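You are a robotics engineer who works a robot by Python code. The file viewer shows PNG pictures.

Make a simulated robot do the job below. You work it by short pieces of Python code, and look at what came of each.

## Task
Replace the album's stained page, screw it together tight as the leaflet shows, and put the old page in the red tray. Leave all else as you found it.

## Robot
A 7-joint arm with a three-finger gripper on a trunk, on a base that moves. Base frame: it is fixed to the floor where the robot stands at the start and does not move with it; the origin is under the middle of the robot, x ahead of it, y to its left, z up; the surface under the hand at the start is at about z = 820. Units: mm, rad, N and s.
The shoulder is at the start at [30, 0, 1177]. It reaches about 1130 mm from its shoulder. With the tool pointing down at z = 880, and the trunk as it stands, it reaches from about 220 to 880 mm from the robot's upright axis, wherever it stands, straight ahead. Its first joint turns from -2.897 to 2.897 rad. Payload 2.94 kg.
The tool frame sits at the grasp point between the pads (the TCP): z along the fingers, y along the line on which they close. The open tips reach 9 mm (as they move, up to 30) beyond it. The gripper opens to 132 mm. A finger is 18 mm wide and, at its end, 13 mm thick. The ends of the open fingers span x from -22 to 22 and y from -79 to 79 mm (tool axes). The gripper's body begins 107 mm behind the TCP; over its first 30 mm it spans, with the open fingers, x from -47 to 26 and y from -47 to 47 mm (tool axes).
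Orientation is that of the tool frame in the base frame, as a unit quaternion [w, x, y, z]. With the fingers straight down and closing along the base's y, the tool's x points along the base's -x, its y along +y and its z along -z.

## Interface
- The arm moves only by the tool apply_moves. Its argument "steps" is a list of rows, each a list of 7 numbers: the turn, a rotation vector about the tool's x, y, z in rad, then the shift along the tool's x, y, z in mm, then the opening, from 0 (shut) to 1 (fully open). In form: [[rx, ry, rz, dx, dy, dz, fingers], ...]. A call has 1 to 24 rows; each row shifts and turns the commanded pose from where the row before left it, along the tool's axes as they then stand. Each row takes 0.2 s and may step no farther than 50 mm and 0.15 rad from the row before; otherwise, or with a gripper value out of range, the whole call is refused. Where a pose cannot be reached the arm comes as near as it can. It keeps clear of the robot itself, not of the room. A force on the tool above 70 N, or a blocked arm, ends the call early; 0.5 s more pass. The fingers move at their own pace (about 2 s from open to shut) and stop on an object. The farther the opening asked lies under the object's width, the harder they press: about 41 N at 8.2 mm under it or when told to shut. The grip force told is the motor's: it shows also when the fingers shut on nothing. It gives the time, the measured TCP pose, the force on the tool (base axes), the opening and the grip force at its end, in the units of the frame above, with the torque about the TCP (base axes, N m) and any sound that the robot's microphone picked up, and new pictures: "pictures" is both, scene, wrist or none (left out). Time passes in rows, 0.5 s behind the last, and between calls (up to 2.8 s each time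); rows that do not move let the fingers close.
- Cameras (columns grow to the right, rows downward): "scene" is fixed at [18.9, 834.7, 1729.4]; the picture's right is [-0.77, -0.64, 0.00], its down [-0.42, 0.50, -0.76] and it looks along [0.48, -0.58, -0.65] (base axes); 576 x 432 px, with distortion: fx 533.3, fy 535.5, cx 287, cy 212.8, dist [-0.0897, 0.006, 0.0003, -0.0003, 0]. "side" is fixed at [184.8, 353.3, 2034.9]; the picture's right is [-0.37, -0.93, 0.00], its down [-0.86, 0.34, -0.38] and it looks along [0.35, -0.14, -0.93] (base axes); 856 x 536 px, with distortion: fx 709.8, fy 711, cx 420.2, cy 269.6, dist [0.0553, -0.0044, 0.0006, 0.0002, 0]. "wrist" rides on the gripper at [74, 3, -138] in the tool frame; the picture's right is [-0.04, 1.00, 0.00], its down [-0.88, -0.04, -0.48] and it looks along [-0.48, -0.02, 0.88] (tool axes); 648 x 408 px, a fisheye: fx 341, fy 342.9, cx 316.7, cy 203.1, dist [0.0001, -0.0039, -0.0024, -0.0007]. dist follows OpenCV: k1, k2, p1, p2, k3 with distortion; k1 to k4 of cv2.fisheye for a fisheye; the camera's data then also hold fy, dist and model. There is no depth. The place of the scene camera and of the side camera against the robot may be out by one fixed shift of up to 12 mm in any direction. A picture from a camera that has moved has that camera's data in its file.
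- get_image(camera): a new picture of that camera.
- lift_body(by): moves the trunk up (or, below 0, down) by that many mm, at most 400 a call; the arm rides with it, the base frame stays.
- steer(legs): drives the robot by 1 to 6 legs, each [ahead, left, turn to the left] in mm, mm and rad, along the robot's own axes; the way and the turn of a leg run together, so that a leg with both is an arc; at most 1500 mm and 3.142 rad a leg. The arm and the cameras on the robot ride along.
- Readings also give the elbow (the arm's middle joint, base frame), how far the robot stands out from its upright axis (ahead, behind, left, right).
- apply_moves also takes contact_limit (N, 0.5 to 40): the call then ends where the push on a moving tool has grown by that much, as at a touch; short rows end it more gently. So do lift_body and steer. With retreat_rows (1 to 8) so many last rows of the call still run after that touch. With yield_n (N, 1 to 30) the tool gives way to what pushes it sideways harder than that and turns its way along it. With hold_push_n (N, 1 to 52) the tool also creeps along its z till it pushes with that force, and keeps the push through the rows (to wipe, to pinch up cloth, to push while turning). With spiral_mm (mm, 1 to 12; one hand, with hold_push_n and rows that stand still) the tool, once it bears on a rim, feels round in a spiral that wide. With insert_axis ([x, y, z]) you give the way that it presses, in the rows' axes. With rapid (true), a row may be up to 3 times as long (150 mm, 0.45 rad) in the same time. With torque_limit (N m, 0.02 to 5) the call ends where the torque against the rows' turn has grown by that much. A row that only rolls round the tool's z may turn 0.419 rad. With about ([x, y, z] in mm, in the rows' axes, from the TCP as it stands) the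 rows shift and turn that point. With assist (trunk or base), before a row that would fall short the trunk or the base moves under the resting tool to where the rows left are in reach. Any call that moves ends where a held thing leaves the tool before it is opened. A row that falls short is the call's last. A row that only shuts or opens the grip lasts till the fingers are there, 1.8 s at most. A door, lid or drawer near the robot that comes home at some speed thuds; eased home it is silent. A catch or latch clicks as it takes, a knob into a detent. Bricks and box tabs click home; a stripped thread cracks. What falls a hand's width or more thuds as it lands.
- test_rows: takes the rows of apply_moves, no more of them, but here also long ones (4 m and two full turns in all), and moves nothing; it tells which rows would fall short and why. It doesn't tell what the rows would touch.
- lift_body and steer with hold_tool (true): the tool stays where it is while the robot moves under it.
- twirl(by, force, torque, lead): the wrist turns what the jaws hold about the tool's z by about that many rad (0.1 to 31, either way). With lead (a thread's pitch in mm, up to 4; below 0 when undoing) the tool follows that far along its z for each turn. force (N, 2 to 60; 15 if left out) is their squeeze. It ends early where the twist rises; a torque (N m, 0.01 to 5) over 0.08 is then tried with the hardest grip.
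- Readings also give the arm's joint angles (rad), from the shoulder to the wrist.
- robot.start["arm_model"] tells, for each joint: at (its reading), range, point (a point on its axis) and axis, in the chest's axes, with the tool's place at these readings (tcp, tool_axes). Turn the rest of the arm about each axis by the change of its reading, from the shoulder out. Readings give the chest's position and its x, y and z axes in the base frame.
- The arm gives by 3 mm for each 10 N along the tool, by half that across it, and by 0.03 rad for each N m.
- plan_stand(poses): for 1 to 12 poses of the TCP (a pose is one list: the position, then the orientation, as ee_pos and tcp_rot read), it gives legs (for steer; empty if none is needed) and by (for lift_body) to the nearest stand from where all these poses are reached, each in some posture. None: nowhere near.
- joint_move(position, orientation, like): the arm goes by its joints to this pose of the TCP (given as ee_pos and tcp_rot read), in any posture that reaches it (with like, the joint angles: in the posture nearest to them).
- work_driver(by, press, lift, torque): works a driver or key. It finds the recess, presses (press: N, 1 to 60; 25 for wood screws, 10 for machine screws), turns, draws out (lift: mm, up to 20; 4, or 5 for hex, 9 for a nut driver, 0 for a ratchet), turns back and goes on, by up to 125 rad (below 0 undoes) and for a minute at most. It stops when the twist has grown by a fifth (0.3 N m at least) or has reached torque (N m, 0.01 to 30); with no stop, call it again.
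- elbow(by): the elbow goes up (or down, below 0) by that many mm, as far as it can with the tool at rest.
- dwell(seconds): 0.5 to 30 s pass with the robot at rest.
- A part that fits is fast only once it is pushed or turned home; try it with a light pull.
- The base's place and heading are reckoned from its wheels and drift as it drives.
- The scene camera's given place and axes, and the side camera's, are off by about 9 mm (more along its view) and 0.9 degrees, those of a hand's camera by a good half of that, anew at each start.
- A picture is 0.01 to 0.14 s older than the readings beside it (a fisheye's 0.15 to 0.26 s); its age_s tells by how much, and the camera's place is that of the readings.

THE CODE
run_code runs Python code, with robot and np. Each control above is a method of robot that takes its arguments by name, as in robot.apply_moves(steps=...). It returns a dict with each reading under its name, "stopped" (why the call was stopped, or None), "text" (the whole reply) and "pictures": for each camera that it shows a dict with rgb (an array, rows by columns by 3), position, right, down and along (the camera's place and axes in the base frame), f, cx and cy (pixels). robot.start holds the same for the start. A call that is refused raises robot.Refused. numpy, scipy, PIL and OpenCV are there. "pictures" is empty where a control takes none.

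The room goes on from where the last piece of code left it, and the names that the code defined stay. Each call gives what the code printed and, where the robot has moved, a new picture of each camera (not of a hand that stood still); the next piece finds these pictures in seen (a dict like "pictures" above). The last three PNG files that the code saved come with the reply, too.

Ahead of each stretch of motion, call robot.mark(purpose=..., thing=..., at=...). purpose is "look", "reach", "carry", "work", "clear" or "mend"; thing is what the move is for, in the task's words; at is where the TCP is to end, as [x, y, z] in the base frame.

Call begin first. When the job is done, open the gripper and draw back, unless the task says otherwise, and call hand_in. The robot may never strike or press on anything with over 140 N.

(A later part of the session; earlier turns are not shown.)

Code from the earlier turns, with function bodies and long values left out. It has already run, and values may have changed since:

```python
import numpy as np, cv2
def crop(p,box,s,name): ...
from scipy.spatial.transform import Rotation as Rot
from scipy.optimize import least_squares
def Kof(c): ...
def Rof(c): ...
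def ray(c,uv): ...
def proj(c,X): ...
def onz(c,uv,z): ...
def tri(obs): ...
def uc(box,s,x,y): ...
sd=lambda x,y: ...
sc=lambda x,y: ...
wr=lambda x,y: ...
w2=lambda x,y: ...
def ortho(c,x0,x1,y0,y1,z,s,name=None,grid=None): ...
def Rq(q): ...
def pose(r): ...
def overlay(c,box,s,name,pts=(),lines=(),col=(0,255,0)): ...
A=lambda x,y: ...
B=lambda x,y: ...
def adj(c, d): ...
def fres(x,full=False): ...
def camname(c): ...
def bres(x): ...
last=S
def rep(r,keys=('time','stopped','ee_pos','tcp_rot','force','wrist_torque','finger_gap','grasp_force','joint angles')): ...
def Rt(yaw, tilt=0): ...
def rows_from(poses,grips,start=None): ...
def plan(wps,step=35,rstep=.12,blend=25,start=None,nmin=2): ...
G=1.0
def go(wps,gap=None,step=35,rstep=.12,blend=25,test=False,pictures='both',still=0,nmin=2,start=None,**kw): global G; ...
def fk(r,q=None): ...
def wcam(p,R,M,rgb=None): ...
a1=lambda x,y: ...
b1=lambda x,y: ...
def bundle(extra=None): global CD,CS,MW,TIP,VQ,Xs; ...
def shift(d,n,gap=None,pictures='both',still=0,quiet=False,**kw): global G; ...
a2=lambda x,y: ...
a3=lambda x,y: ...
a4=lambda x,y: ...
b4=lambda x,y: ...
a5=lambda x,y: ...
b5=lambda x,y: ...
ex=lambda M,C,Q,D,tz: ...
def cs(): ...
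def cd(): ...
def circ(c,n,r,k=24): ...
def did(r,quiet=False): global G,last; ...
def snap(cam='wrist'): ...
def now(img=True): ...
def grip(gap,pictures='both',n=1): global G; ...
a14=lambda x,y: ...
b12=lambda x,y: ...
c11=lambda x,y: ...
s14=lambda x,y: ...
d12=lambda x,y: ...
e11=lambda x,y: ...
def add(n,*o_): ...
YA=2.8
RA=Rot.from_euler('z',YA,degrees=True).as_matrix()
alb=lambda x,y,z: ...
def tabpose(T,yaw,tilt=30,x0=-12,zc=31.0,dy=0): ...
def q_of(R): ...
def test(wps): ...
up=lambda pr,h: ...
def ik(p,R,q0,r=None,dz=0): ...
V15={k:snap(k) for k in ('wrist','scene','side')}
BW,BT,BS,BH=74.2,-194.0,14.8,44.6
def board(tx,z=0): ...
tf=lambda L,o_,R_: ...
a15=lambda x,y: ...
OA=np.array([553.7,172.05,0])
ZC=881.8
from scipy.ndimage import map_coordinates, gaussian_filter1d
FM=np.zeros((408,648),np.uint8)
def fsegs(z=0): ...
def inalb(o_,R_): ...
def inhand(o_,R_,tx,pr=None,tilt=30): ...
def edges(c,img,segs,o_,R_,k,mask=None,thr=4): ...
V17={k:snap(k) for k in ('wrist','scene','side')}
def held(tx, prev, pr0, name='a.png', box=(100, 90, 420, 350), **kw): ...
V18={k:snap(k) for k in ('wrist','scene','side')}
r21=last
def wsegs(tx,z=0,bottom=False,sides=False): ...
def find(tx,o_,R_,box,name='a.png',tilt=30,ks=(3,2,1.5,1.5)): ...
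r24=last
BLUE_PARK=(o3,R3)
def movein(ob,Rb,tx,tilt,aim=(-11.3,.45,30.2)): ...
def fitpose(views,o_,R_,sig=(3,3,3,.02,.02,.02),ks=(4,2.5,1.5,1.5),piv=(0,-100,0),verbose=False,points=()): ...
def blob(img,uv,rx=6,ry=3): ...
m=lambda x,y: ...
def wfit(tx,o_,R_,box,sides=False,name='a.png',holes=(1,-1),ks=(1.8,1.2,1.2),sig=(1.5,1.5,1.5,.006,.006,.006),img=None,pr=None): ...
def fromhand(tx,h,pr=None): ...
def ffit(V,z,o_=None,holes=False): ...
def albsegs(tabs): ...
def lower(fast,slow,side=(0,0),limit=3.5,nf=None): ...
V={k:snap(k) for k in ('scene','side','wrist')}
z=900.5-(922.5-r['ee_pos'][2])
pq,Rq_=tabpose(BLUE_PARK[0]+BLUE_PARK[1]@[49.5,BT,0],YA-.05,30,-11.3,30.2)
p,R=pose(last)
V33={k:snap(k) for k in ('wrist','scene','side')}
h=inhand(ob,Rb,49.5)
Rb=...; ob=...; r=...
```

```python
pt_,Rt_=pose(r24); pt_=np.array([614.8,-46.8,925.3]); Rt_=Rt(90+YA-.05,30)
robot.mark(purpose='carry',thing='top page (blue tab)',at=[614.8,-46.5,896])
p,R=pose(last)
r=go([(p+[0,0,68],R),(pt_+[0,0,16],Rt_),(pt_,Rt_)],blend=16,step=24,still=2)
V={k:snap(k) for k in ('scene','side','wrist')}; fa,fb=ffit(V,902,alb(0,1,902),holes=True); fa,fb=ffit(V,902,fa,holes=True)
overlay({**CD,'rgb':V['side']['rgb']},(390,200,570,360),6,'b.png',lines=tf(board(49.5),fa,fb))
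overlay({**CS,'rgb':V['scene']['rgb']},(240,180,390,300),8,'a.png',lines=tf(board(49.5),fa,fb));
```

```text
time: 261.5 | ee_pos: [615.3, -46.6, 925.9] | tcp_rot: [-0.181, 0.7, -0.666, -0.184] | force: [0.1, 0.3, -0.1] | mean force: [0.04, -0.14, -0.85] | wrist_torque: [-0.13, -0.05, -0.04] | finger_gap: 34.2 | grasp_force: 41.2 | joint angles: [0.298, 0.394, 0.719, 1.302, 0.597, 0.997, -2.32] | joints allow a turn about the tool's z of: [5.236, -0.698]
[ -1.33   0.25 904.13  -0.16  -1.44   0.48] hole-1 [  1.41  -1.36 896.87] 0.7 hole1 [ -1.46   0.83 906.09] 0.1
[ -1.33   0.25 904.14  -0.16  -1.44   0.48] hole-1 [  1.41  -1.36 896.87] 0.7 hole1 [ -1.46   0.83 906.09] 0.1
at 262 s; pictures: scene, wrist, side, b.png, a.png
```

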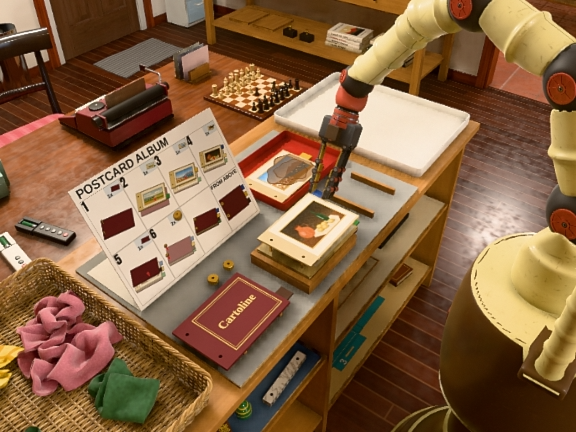

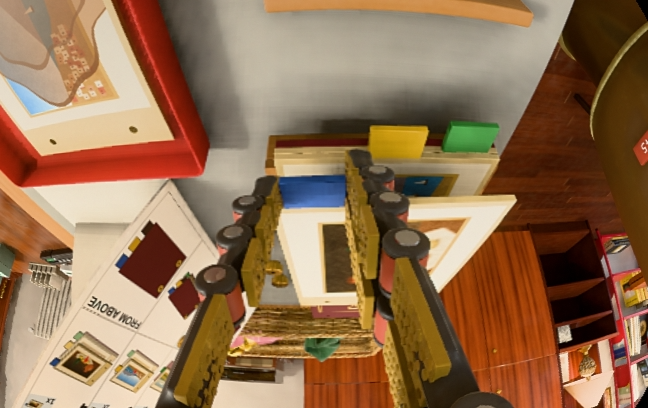

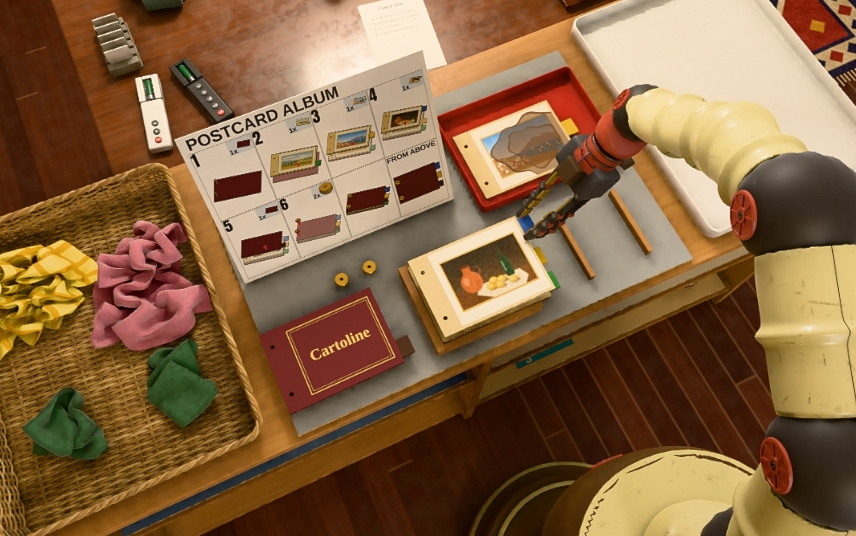

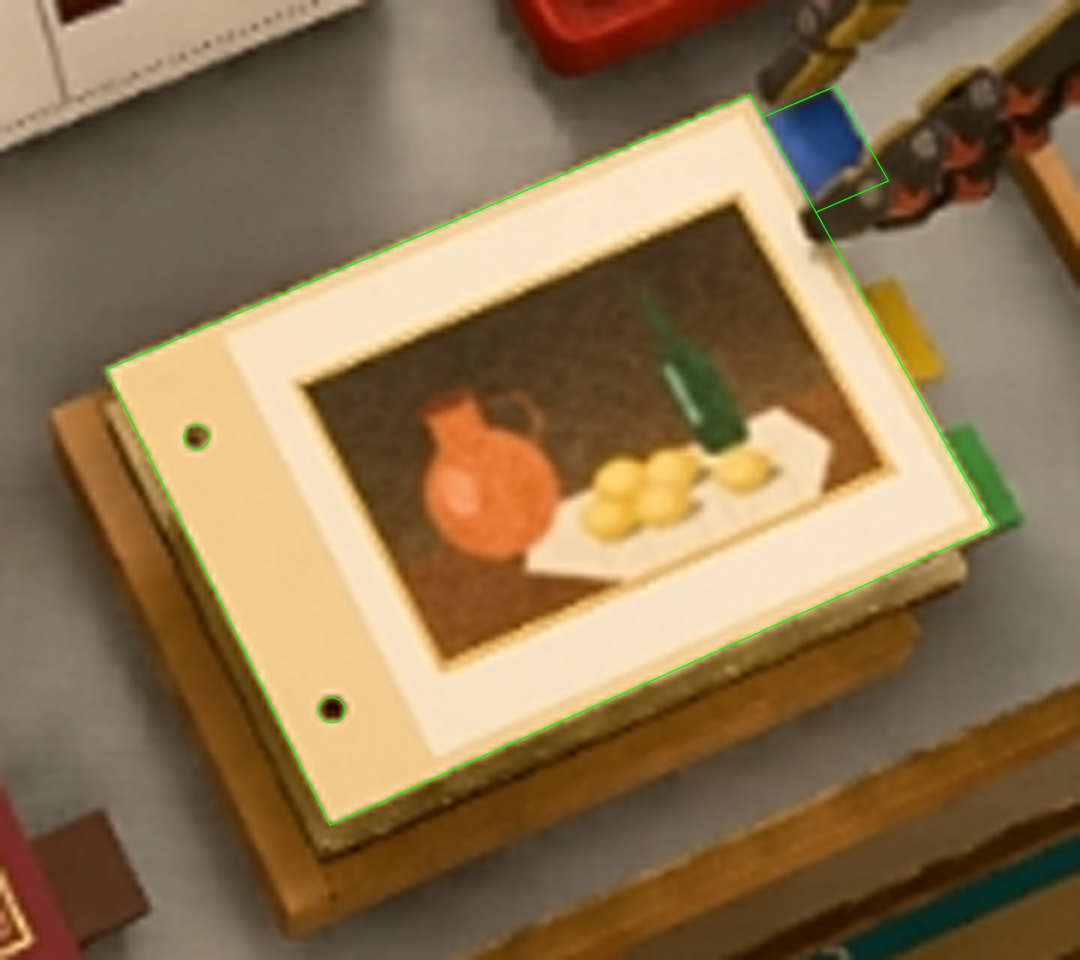

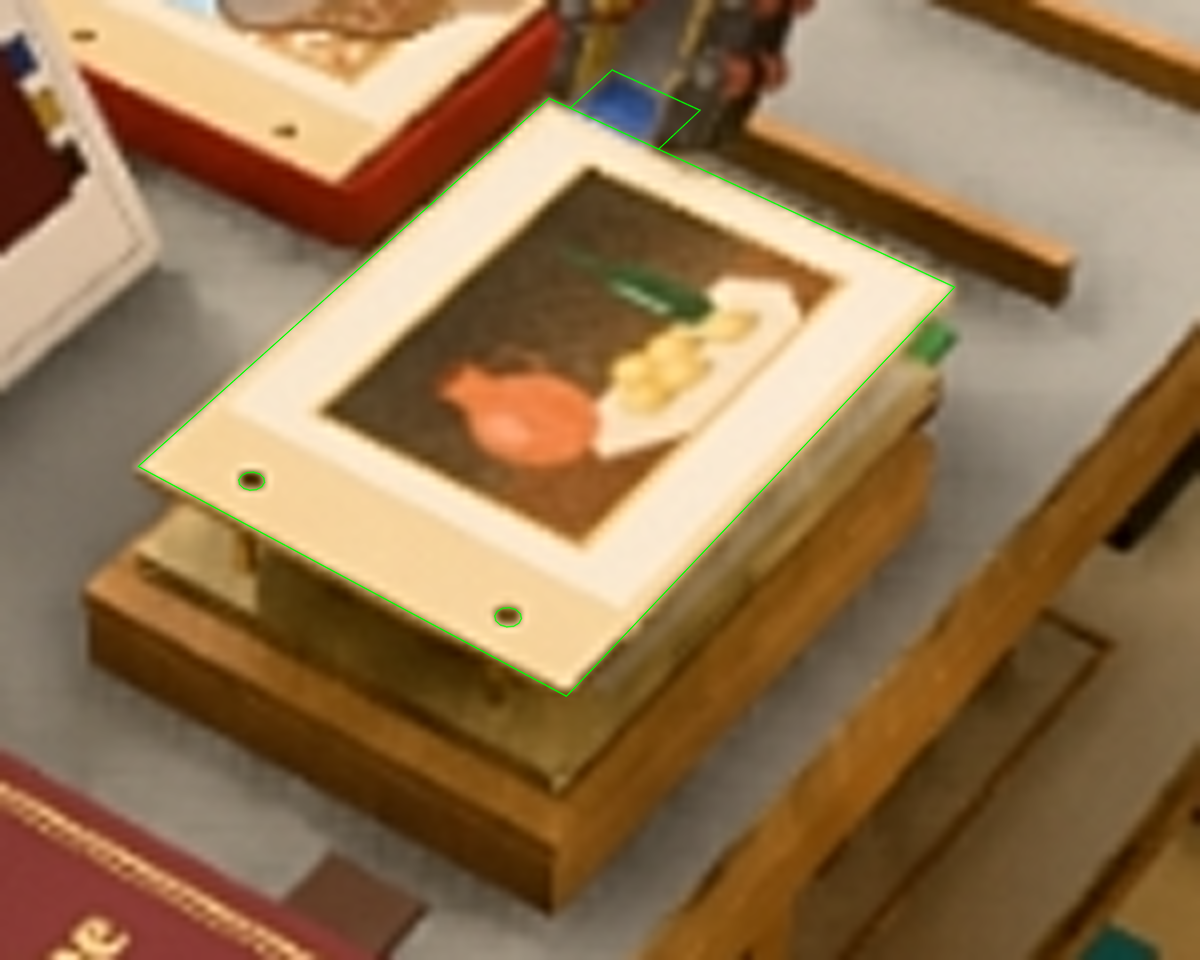

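```python
r=shift(RA@[.8,.5,-3.5],2,still=1,pictures='none')
V={k:snap(k) for k in ('scene','side')}; fa,fb=ffit(V,900.6,alb(-.5,.5,900.6)); e=inalb(fa,fb)
if np.hypot(e[0]+.2,e[1]-.5)<1.0:
    z0=r['ee_pos'][2]
    r=shift(RA@[0,(.5-e[1])*.5,-10],8,contact_limit=2,still=2)
    V={k:snap(k) for k in ('scene','side','wrist')}; z=e[2]-(z0-r['ee_pos'][2]); fa,fb=ffit(V,z,alb(0,.4,z))
    crop(V['side'],(390,200,570,360),6,'b.png'); crop(V['wrist'],(220,90,540,350),4,'c.png')
```

```text
time: 262.3 | ee_pos: [614.7, -45.1, 922.8] | tcp_rot: [-0.18, 0.701, -0.665, -0.185] | force: [-0.5, 0.6, -1.1] | wrist_torque: [-0.13, -0.01, 0.01] | finger_gap: 34.2 | grasp_force: 41.0 | joint angles: [0.297, 0.401, 0.721, 1.299, 0.599, 0.993, -2.323] | joints allow a turn about the tool's z of: [5.236, -0.698]
[ -0.99   0.71 900.33  -0.16  -1.36   0.46]
time: 264.4 | ee_pos: [616.1, -45.5, 912.9] | tcp_rot: [-0.181, 0.7, -0.666, -0.184] | force: [0.2, -0.3, -1.6] | mean force: [-0.12, -0.47, -1.03] | wrist_torque: [-0.12, -0.08, -0.01] | finger_gap: 34.2 | grasp_force: 41.0 | joint angles: [0.297, 0.419, 0.726, 1.288, 0.604, 0.983, -2.332] | joints allow a turn about the tool's z of: [5.411, -0.698]
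[  0.35   0.64 889.9   -0.21  -1.35   0.52]
at 264 s; pictures: scene, wrist, side, b.png, c.png
```

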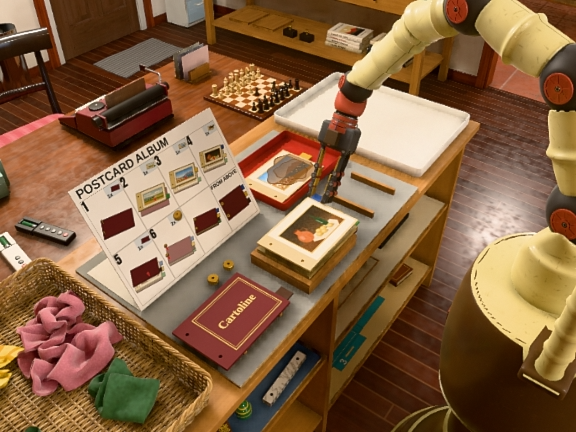

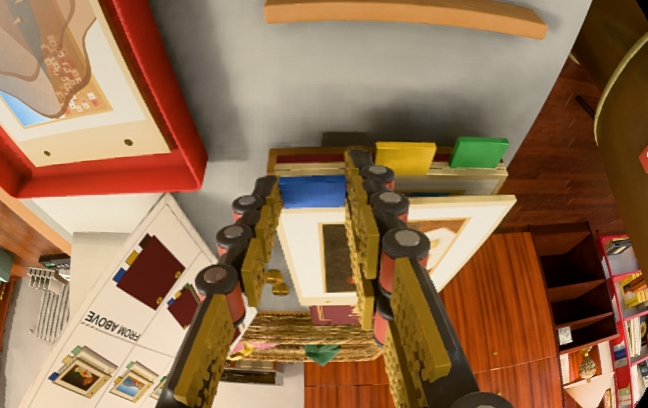

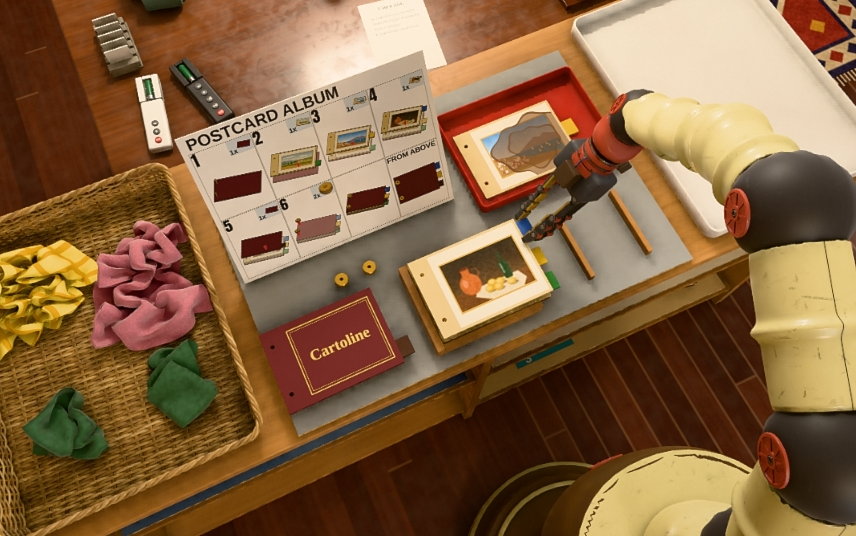

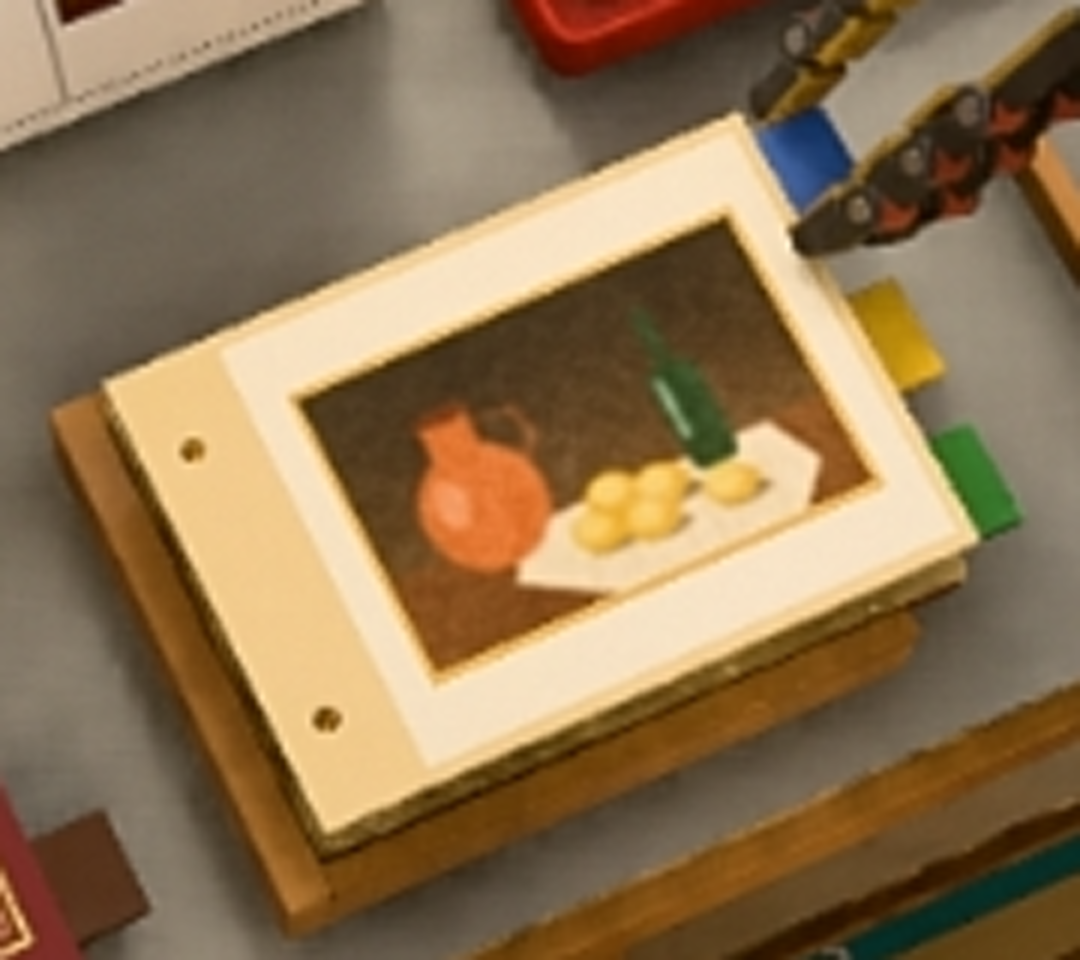

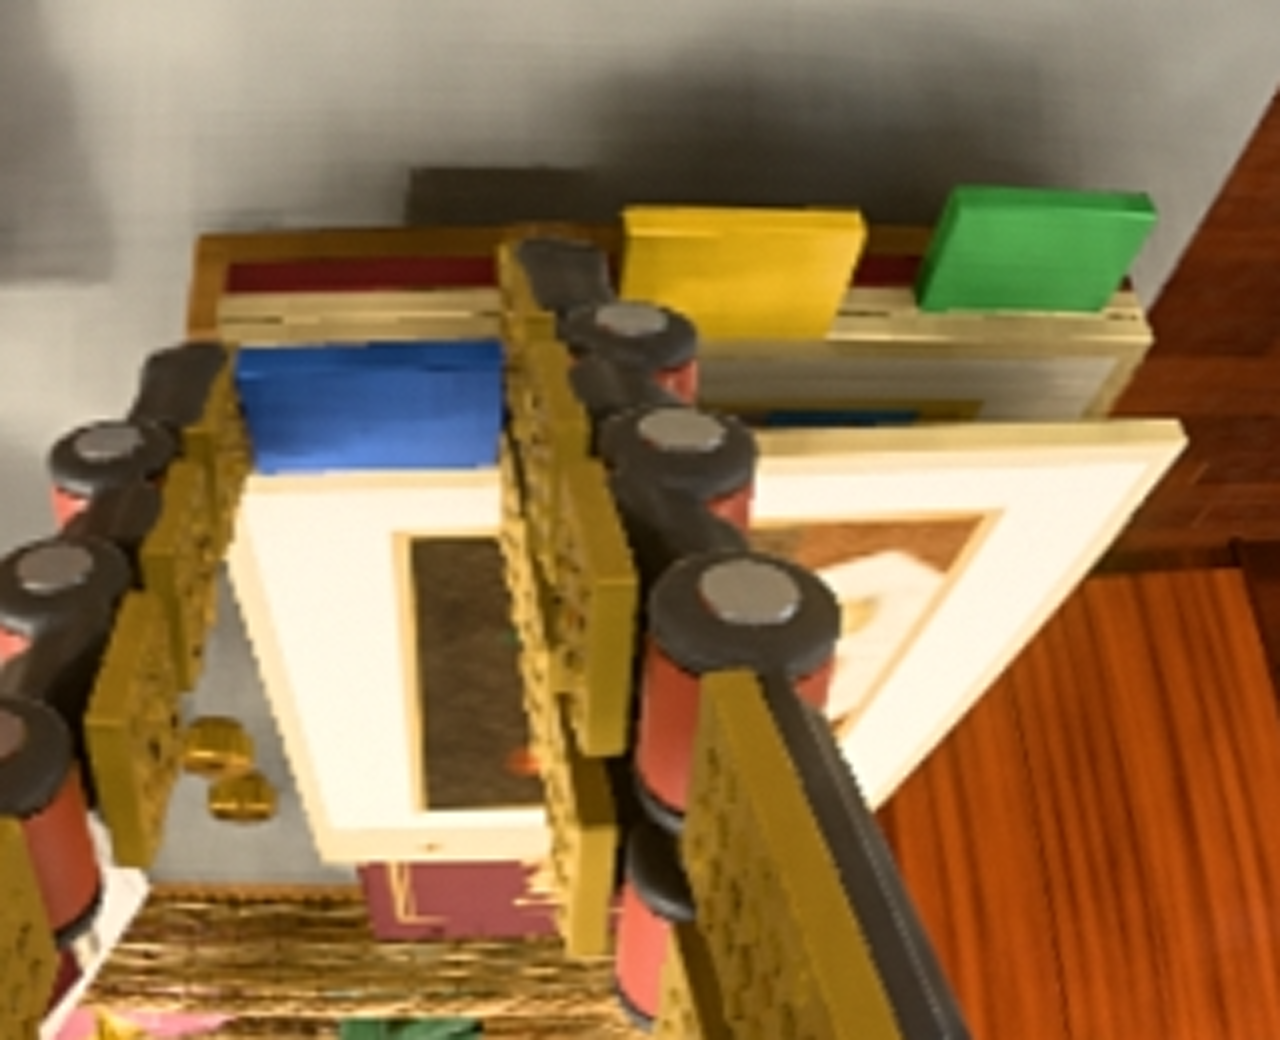

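```python
r=lower(11,9,(-.7,-.2))
V={k:snap(k) for k in ('scene','side','wrist')}; fa,fb=ffit(V,876,alb(0,.4,876))
crop(V['scene'],(240,180,390,300),8,'a.png'); crop(V['wrist'],(220,90,540,350),4,'c.png')
```

```text
time: 267.5 | ee_pos: [615.0, -45.8, 897.2] | tcp_rot: [-0.178, 0.699, -0.667, -0.187] | force: [0.6, 0.7, -0.3] | wrist_torque: [-0.05, -0.03, -0.24] | finger_gap: 34.2 | grasp_force: 41.4 | joint angles: [0.298, 0.443, 0.735, 1.278, 0.609, 0.97, -2.34] | joints allow a turn about the tool's z of: [5.411, -0.698] | stopped in row 13: the force on the tool changed by as much as was asked; the commanded pose now lies on the row's line, as far along as the tool got
[ -0.68   0.47 876.18   0.27  -0.71   0.31]
at 268 s; pictures: scene, wrist, side, a.png, c.png
```

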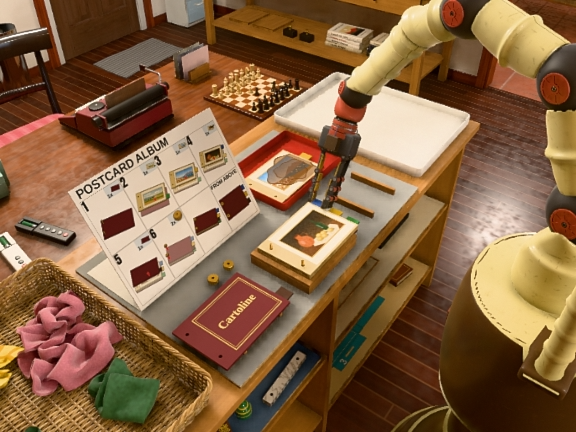

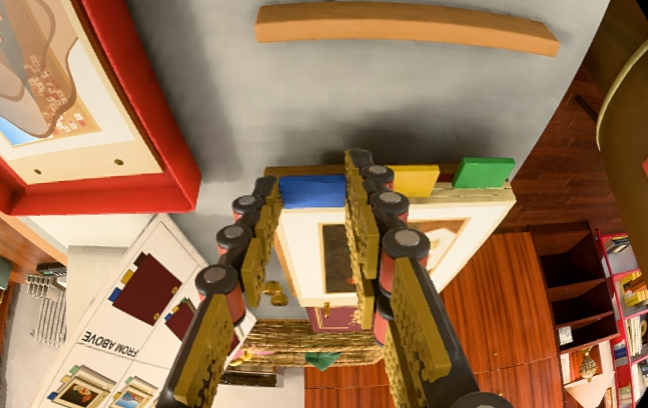

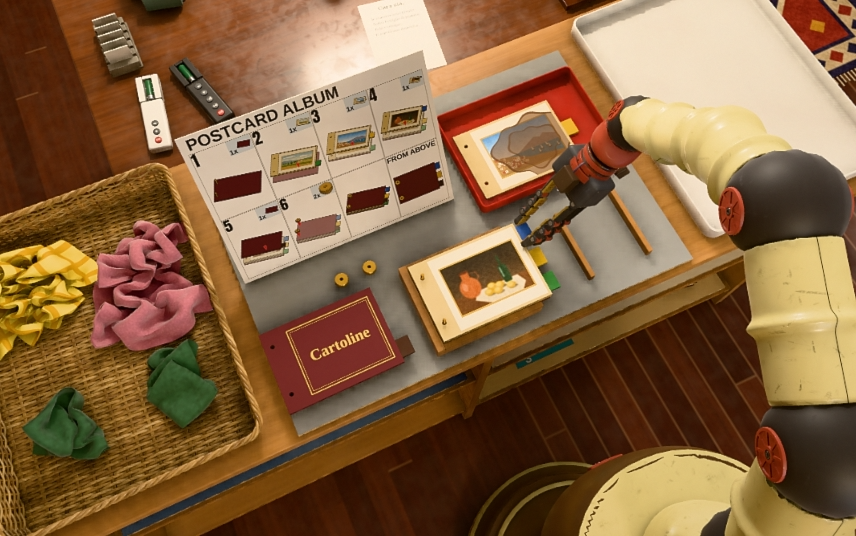

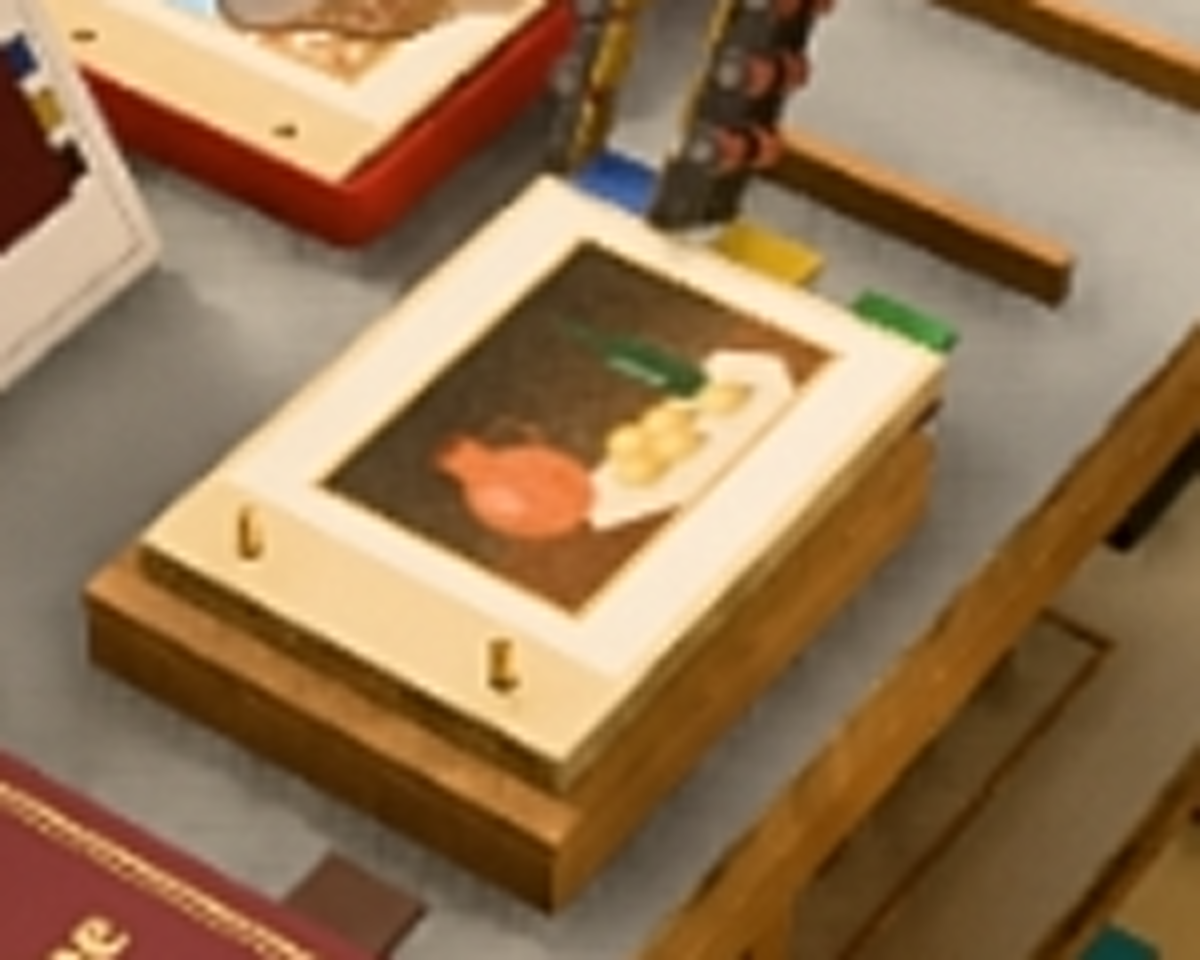

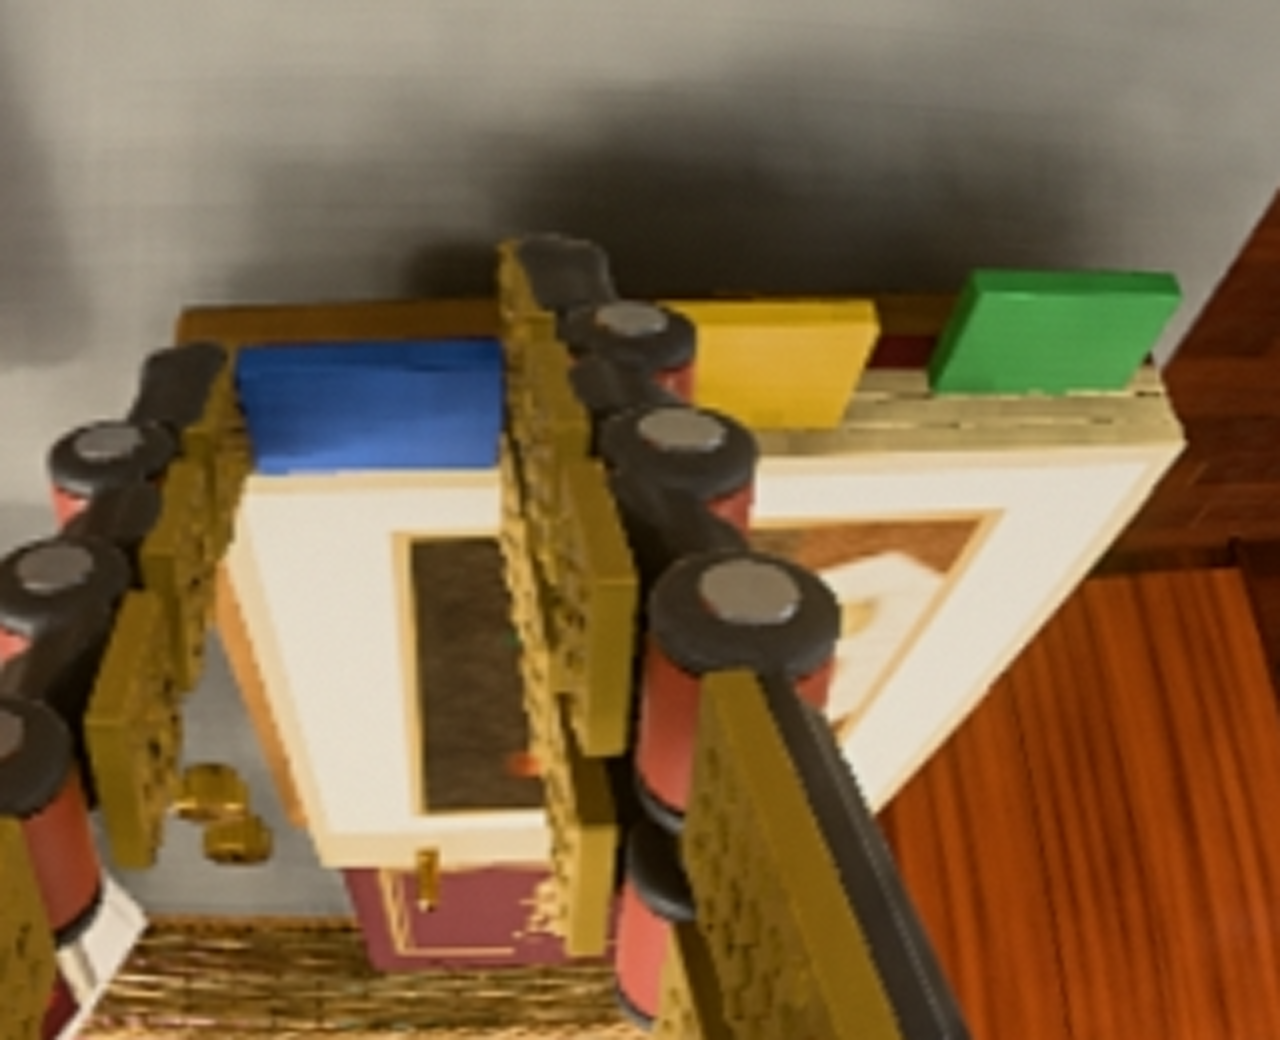

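```python
robot.mark(purpose='clear',thing='top page (blue tab)',at=[615,-48,948])
r=grip(38,pictures='none')
pq,Rq_=pose(r21); pq=np.array([502.6,232.6,877.8]); Rq_=Rt(93.1,30)
robot.mark(purpose='reach',thing="album's front cover",at=list(map(float,pq)))
p,R=pose(last)
r=go([(p+[0,-2,52],R),([pq[0],pq[1]-1,948],Rq_),(pq+[0,-1,15],Rq_)],blend=18,step=34,still=1)
r34=last; V34={k:snap(k) for k in ('wrist','scene','side')}
COV_PARK=fromhand(-49.5,[-10.3,.3,30.5,-.3,0,.2],(pq,Rq_))
c=now(); ob,Rb=fitpose([(c,c['rgb'],wsegs(-49.5,bottom=True,sides=True),FM)],*COV_PARK,sig=(2,2,2,.006,.006,.01),ks=(4,2.5,1.5,1.5),piv=(-49.5,BT,0),verbose=True)
print(inhand(ob,Rb,-49.5)); overlay(c,(100,90,420,350),4,'a.png',lines=tf(board(-49.5),ob,Rb));
```

```text
time: 268.6 | ee_pos: [613.4, -45.8, 896.4] | tcp_rot: [-0.18, 0.7, -0.666, -0.184] | force: [0.0, 0.0, -0.1] | mean force: [0.3, 0.1, 0.11] | wrist_torque: [0.02, -0.01, 0.04] | finger_gap: 38.1 | grasp_force: 0.1 | joint angles: [0.298, 0.436, 0.74, 1.283, 0.614, 0.962, -2.349] | joints allow a turn about the tool's z of: [5.411, -0.698]
time: 272.5 | ee_pos: [502.6, 230.8, 893.3] | tcp_rot: [-0.177, 0.701, -0.665, -0.189] | force: [-0.3, -0.3, -0.3] | wrist_torque: [-0.01, -0.02, 0.01] | finger_gap: 38.1 | grasp_force: 0.0 | joint angles: [-0.197, 0.138, 0.935, 1.557, 0.946, 0.66, -2.236] | joints allow a turn about the tool's z of: [5.411, -0.873]
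n 167 med res px 0.25 pt res []
[-3.35  0.11 45.12  0.01 -0.09  0.31]
at 273 s; pictures: scene, wrist, side, a.png
```

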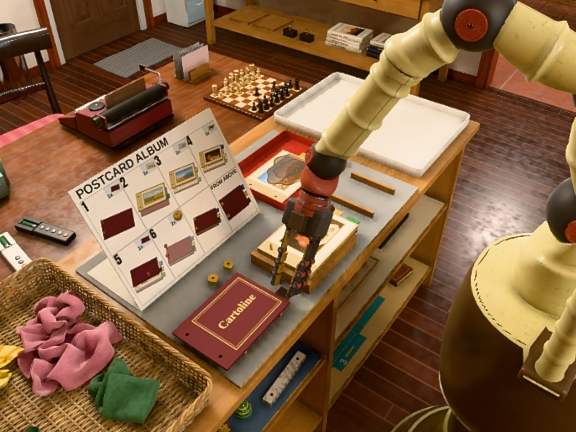

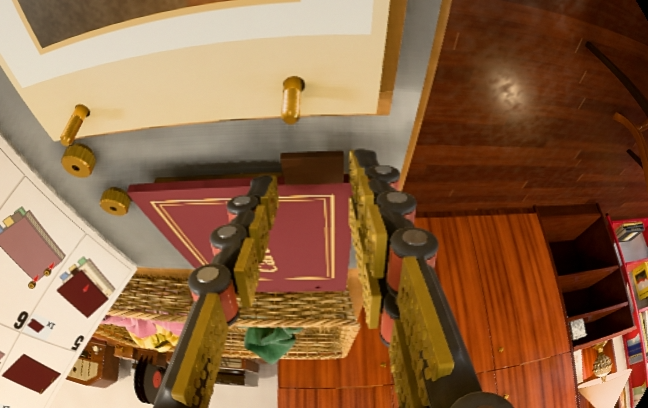

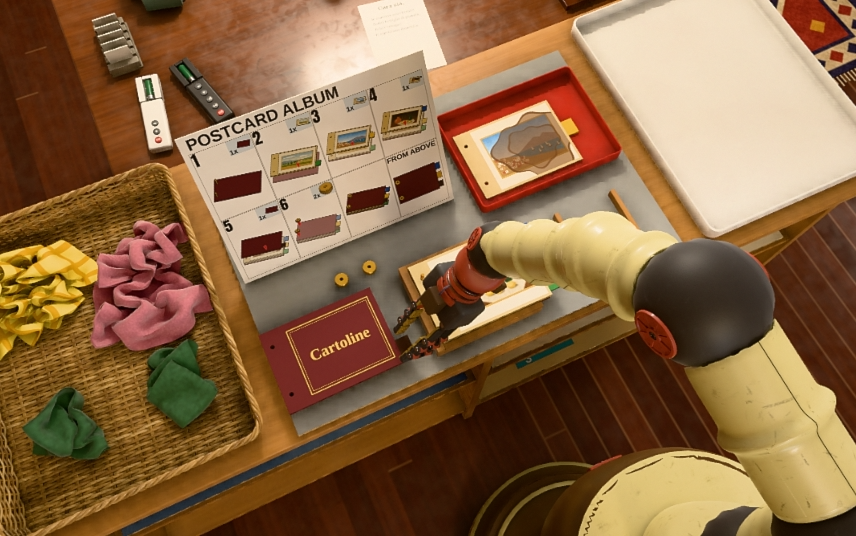

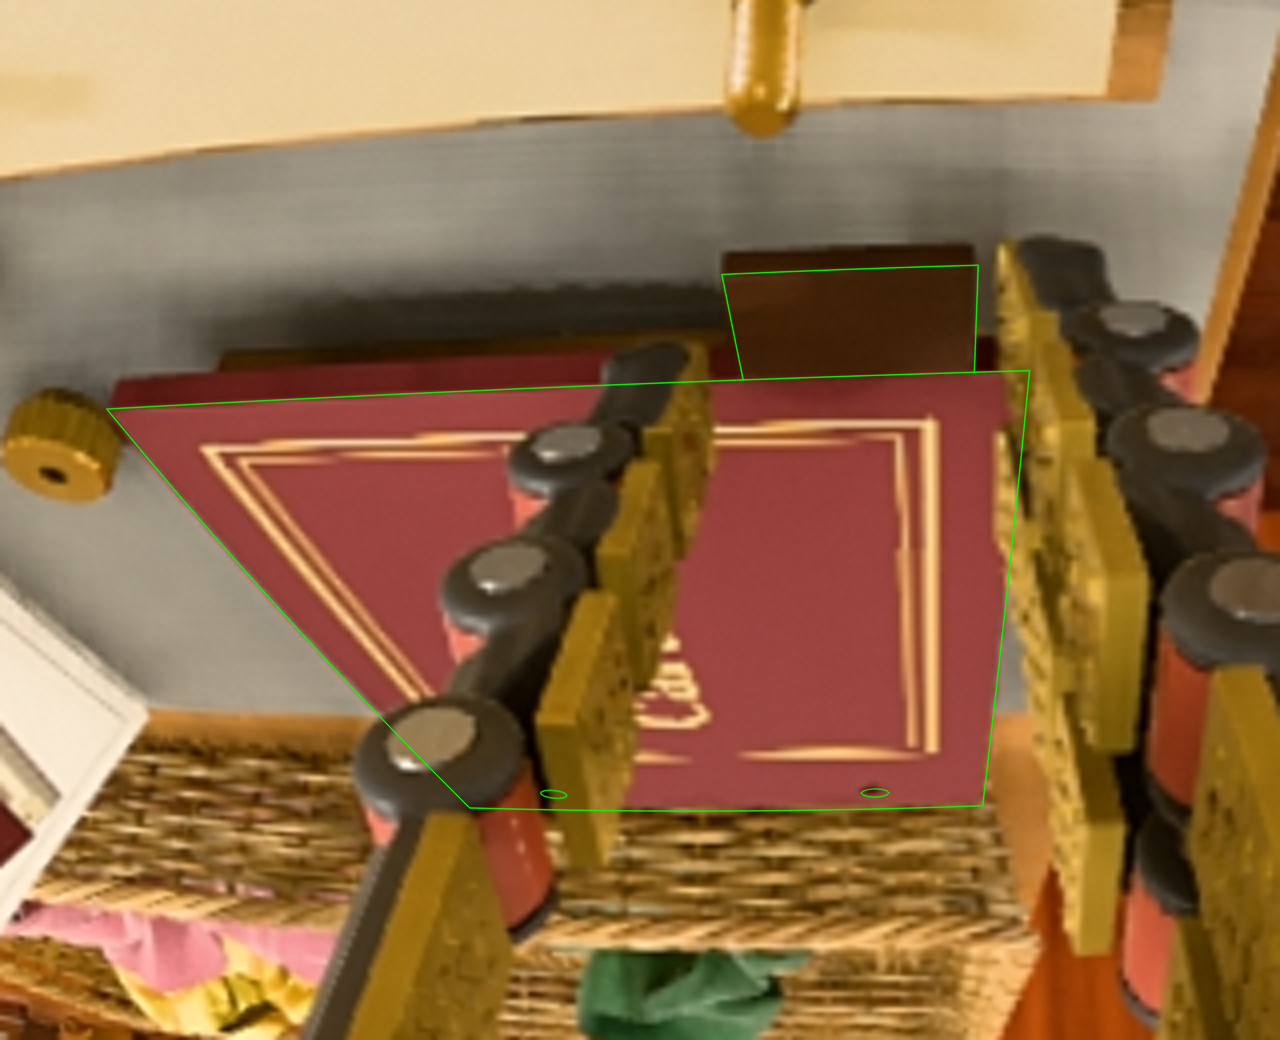

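```python
r=movein(ob,Rb,-49.5,30,aim=(-11,.2,30.6))
def cfit(h0,sides):
    c=now(); a,b=fitpose([(c,c['rgb'],wsegs(-49.5,bottom=True,sides=sides),FM)],*fromhand(-49.5,h0),sig=(2,2,2,.006,.006,.01),ks=(3,2,1.5,1.5),piv=(-49.5,BT,0),verbose=True)
    h=inhand(a,b,-49.5); print(h); overlay(c,(100,90,420,350),4,'a.png',lines=tf(board(-49.5),a,b)); return h
h=cfit([-10.6,.2,31,-.1,-.1,.3],True)
if h[2]<31.7 and abs(h[1])<1.7 and -13.5<h[0]<-9.5:
    r=grip(0,n=2,pictures='none'); hC=cfit(h,False)
```

```text
time: 274.0 | ee_pos: [502.6, 231.9, 876.3] | tcp_rot: [-0.177, 0.701, -0.664, -0.189] | force: [-0.6, -0.2, 0.1] | wrist_torque: [0.01, -0.02, -0.01] | finger_gap: 38.1 | grasp_force: 0.0 | joint angles: [-0.199, 0.162, 0.958, 1.534, 0.97, 0.646, -2.267] | joints allow a turn about the tool's z of: [5.411, -0.873]
n 145 med res px 0.25 pt res []
[-11.18   1.26  31.06  -0.38  -0.     0.21]
time: 275.2 | ee_pos: [502.9, 232.2, 876.7] | tcp_rot: [-0.177, 0.701, -0.665, -0.189] | force: [-1.2, 0.8, 0.2] | mean force: [-0.09, 0.0, 0.02] | wrist_torque: [0.05, -0.09, 0.04] | finger_gap: 34.0 | grasp_force: 41.0 | joint angles: [-0.199, 0.164, 0.956, 1.532, 0.967, 0.646, -2.262] | joints allow a turn about the tool's z of: [5.411, -0.873]
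n 136 med res px 0.25 pt res []
[-11.11   0.64  30.41  -0.32  -0.14   0.39]
at 275 s; pictures: scene, wrist, side, a.png
```

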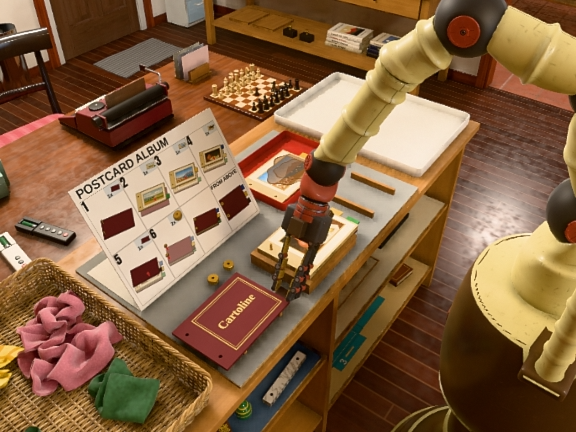

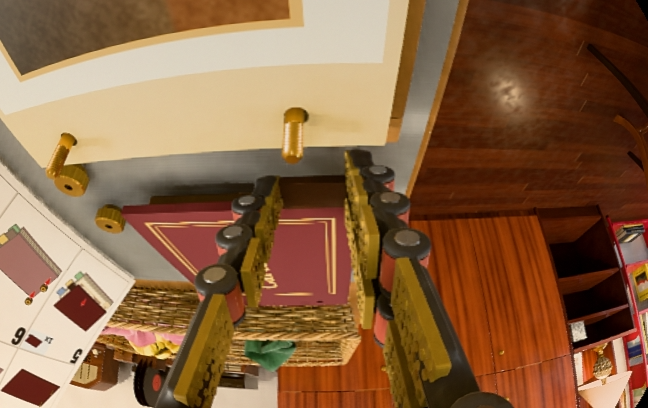

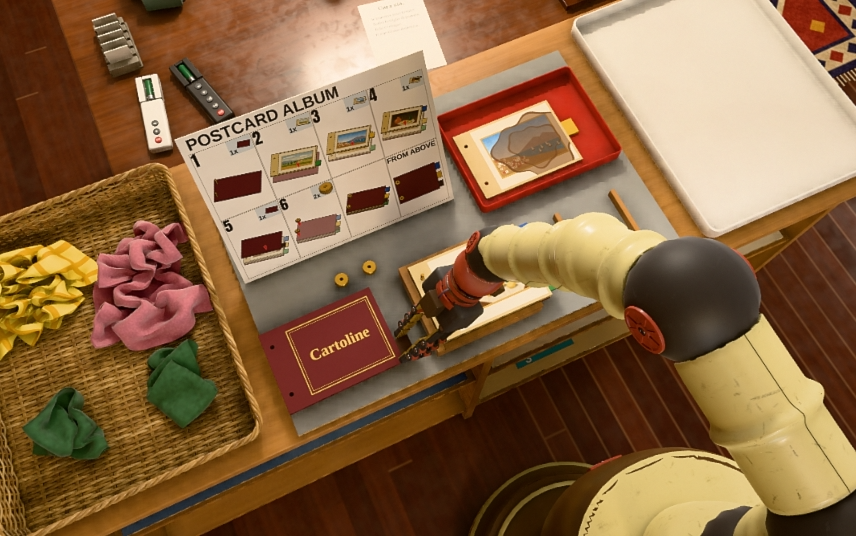

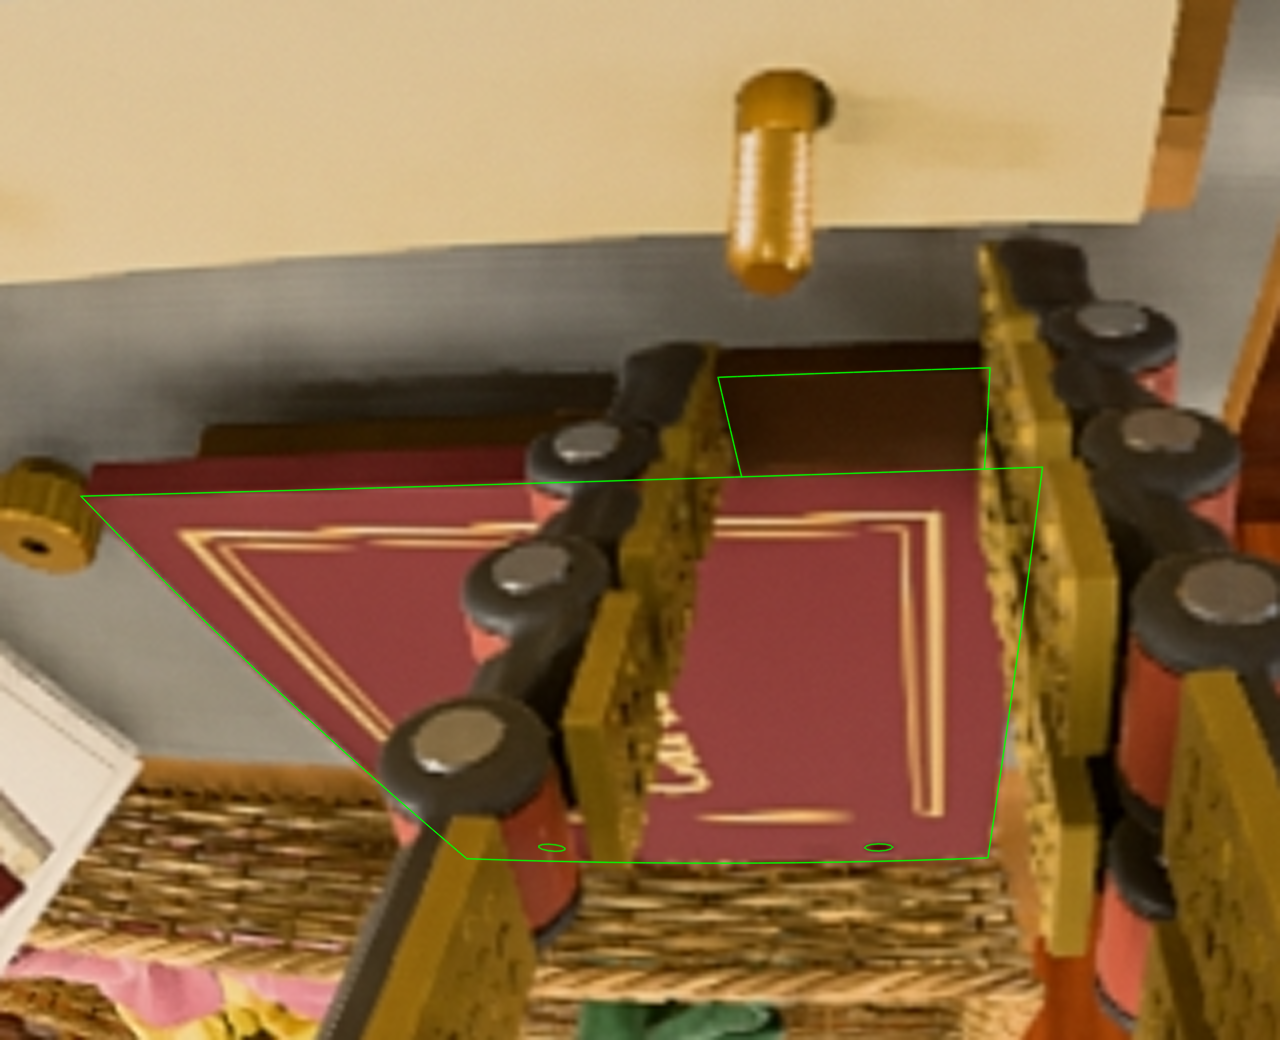

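```python
pt_=np.array([514.6,-50.2,927.5]); Rt_=Rt(90+YA-.2,30.2)
robot.mark(purpose='carry',thing="album's front cover",at=[514.6,-50.2,903])
p,R=pose(last)
r=go([(p+[0,0,74],R),(pt_+[0,0,16],Rt_),(pt_,Rt_)],blend=16,step=24,still=2)
def photo(V,ref,zref,x0):
    xs,ys=np.meshgrid(np.arange(-67,67.1,1.2),np.arange(-176,-22,1.2)); X=np.c_[xs.ravel(),ys.ravel(),np.zeros(xs.size)]
    x=np.array(x0,float)
    for sg in (2,1.2,.8):
        g=lambda im:cv2.GaussianBlur(im['rgb'][...,1].astype(float),(0,0),sg)
        def samp(c,im,Y):
            u=proj(c,OA+Y@RA.T); v=map_coordinates(im,[u[:,1],u[:,0]],order=1); return (v-v.mean())/v.std()
        D=[(c,g(V[k]),samp(c,g(ref[k]),X+[0,0,zref])) for c,k in ((CS,'scene'),(CD,'side'))]
        f=lambda x:np.concatenate([samp(c,im,X@Rot.from_rotvec(x[3:]/57.296).as_matrix().T+x[:3])-t for c,im,t in D])
        s=least_squares(f,x,diff_step=None,loss='soft_l1',f_scale=.3); x=s.x
    print(x,round(s.fun.std(),2)); return x
print('before lifting'); photo(V17,V15,ZC,[0,0,ZC,0,0,0]); print('just lifted'); photo(V18,V15,ZC,[0,0,899,0,0,0])
V={k:snap(k) for k in ('scene','side','wrist')}; print('now'); e=photo(V,V15,ZC,[0,0,904,0,0,0])
crop(V['scene'],(240,180,390,300),8,'a.png')
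```

```text
time: 280.3 | ee_pos: [514.8, -51.3, 927.1] | tcp_rot: [-0.181, 0.697, -0.667, -0.19] | force: [-0.6, -0.5, -2.2] | mean force: [0.06, -0.1, -1.59] | wrist_torque: [-0.18, 0.04, 0.0] | finger_gap: 34.0 | grasp_force: 40.9 | joint angles: [0.365, 0.175, 0.846, 1.515, 0.616, 0.932, -2.438] | joints allow a turn about the tool's z of: [5.411, -0.524]
before lifting
[  0.06   0.28 881.84  -0.1    0.04   0.27] 0.09
just lifted
[ -1.25  -0.08 899.58  -0.48   0.11   0.22] 0.09
now
[ -1.38  -0.09 907.91   0.24  -0.22   0.45] 0.13
at 280 s; pictures: scene, wrist, side, a.png
```

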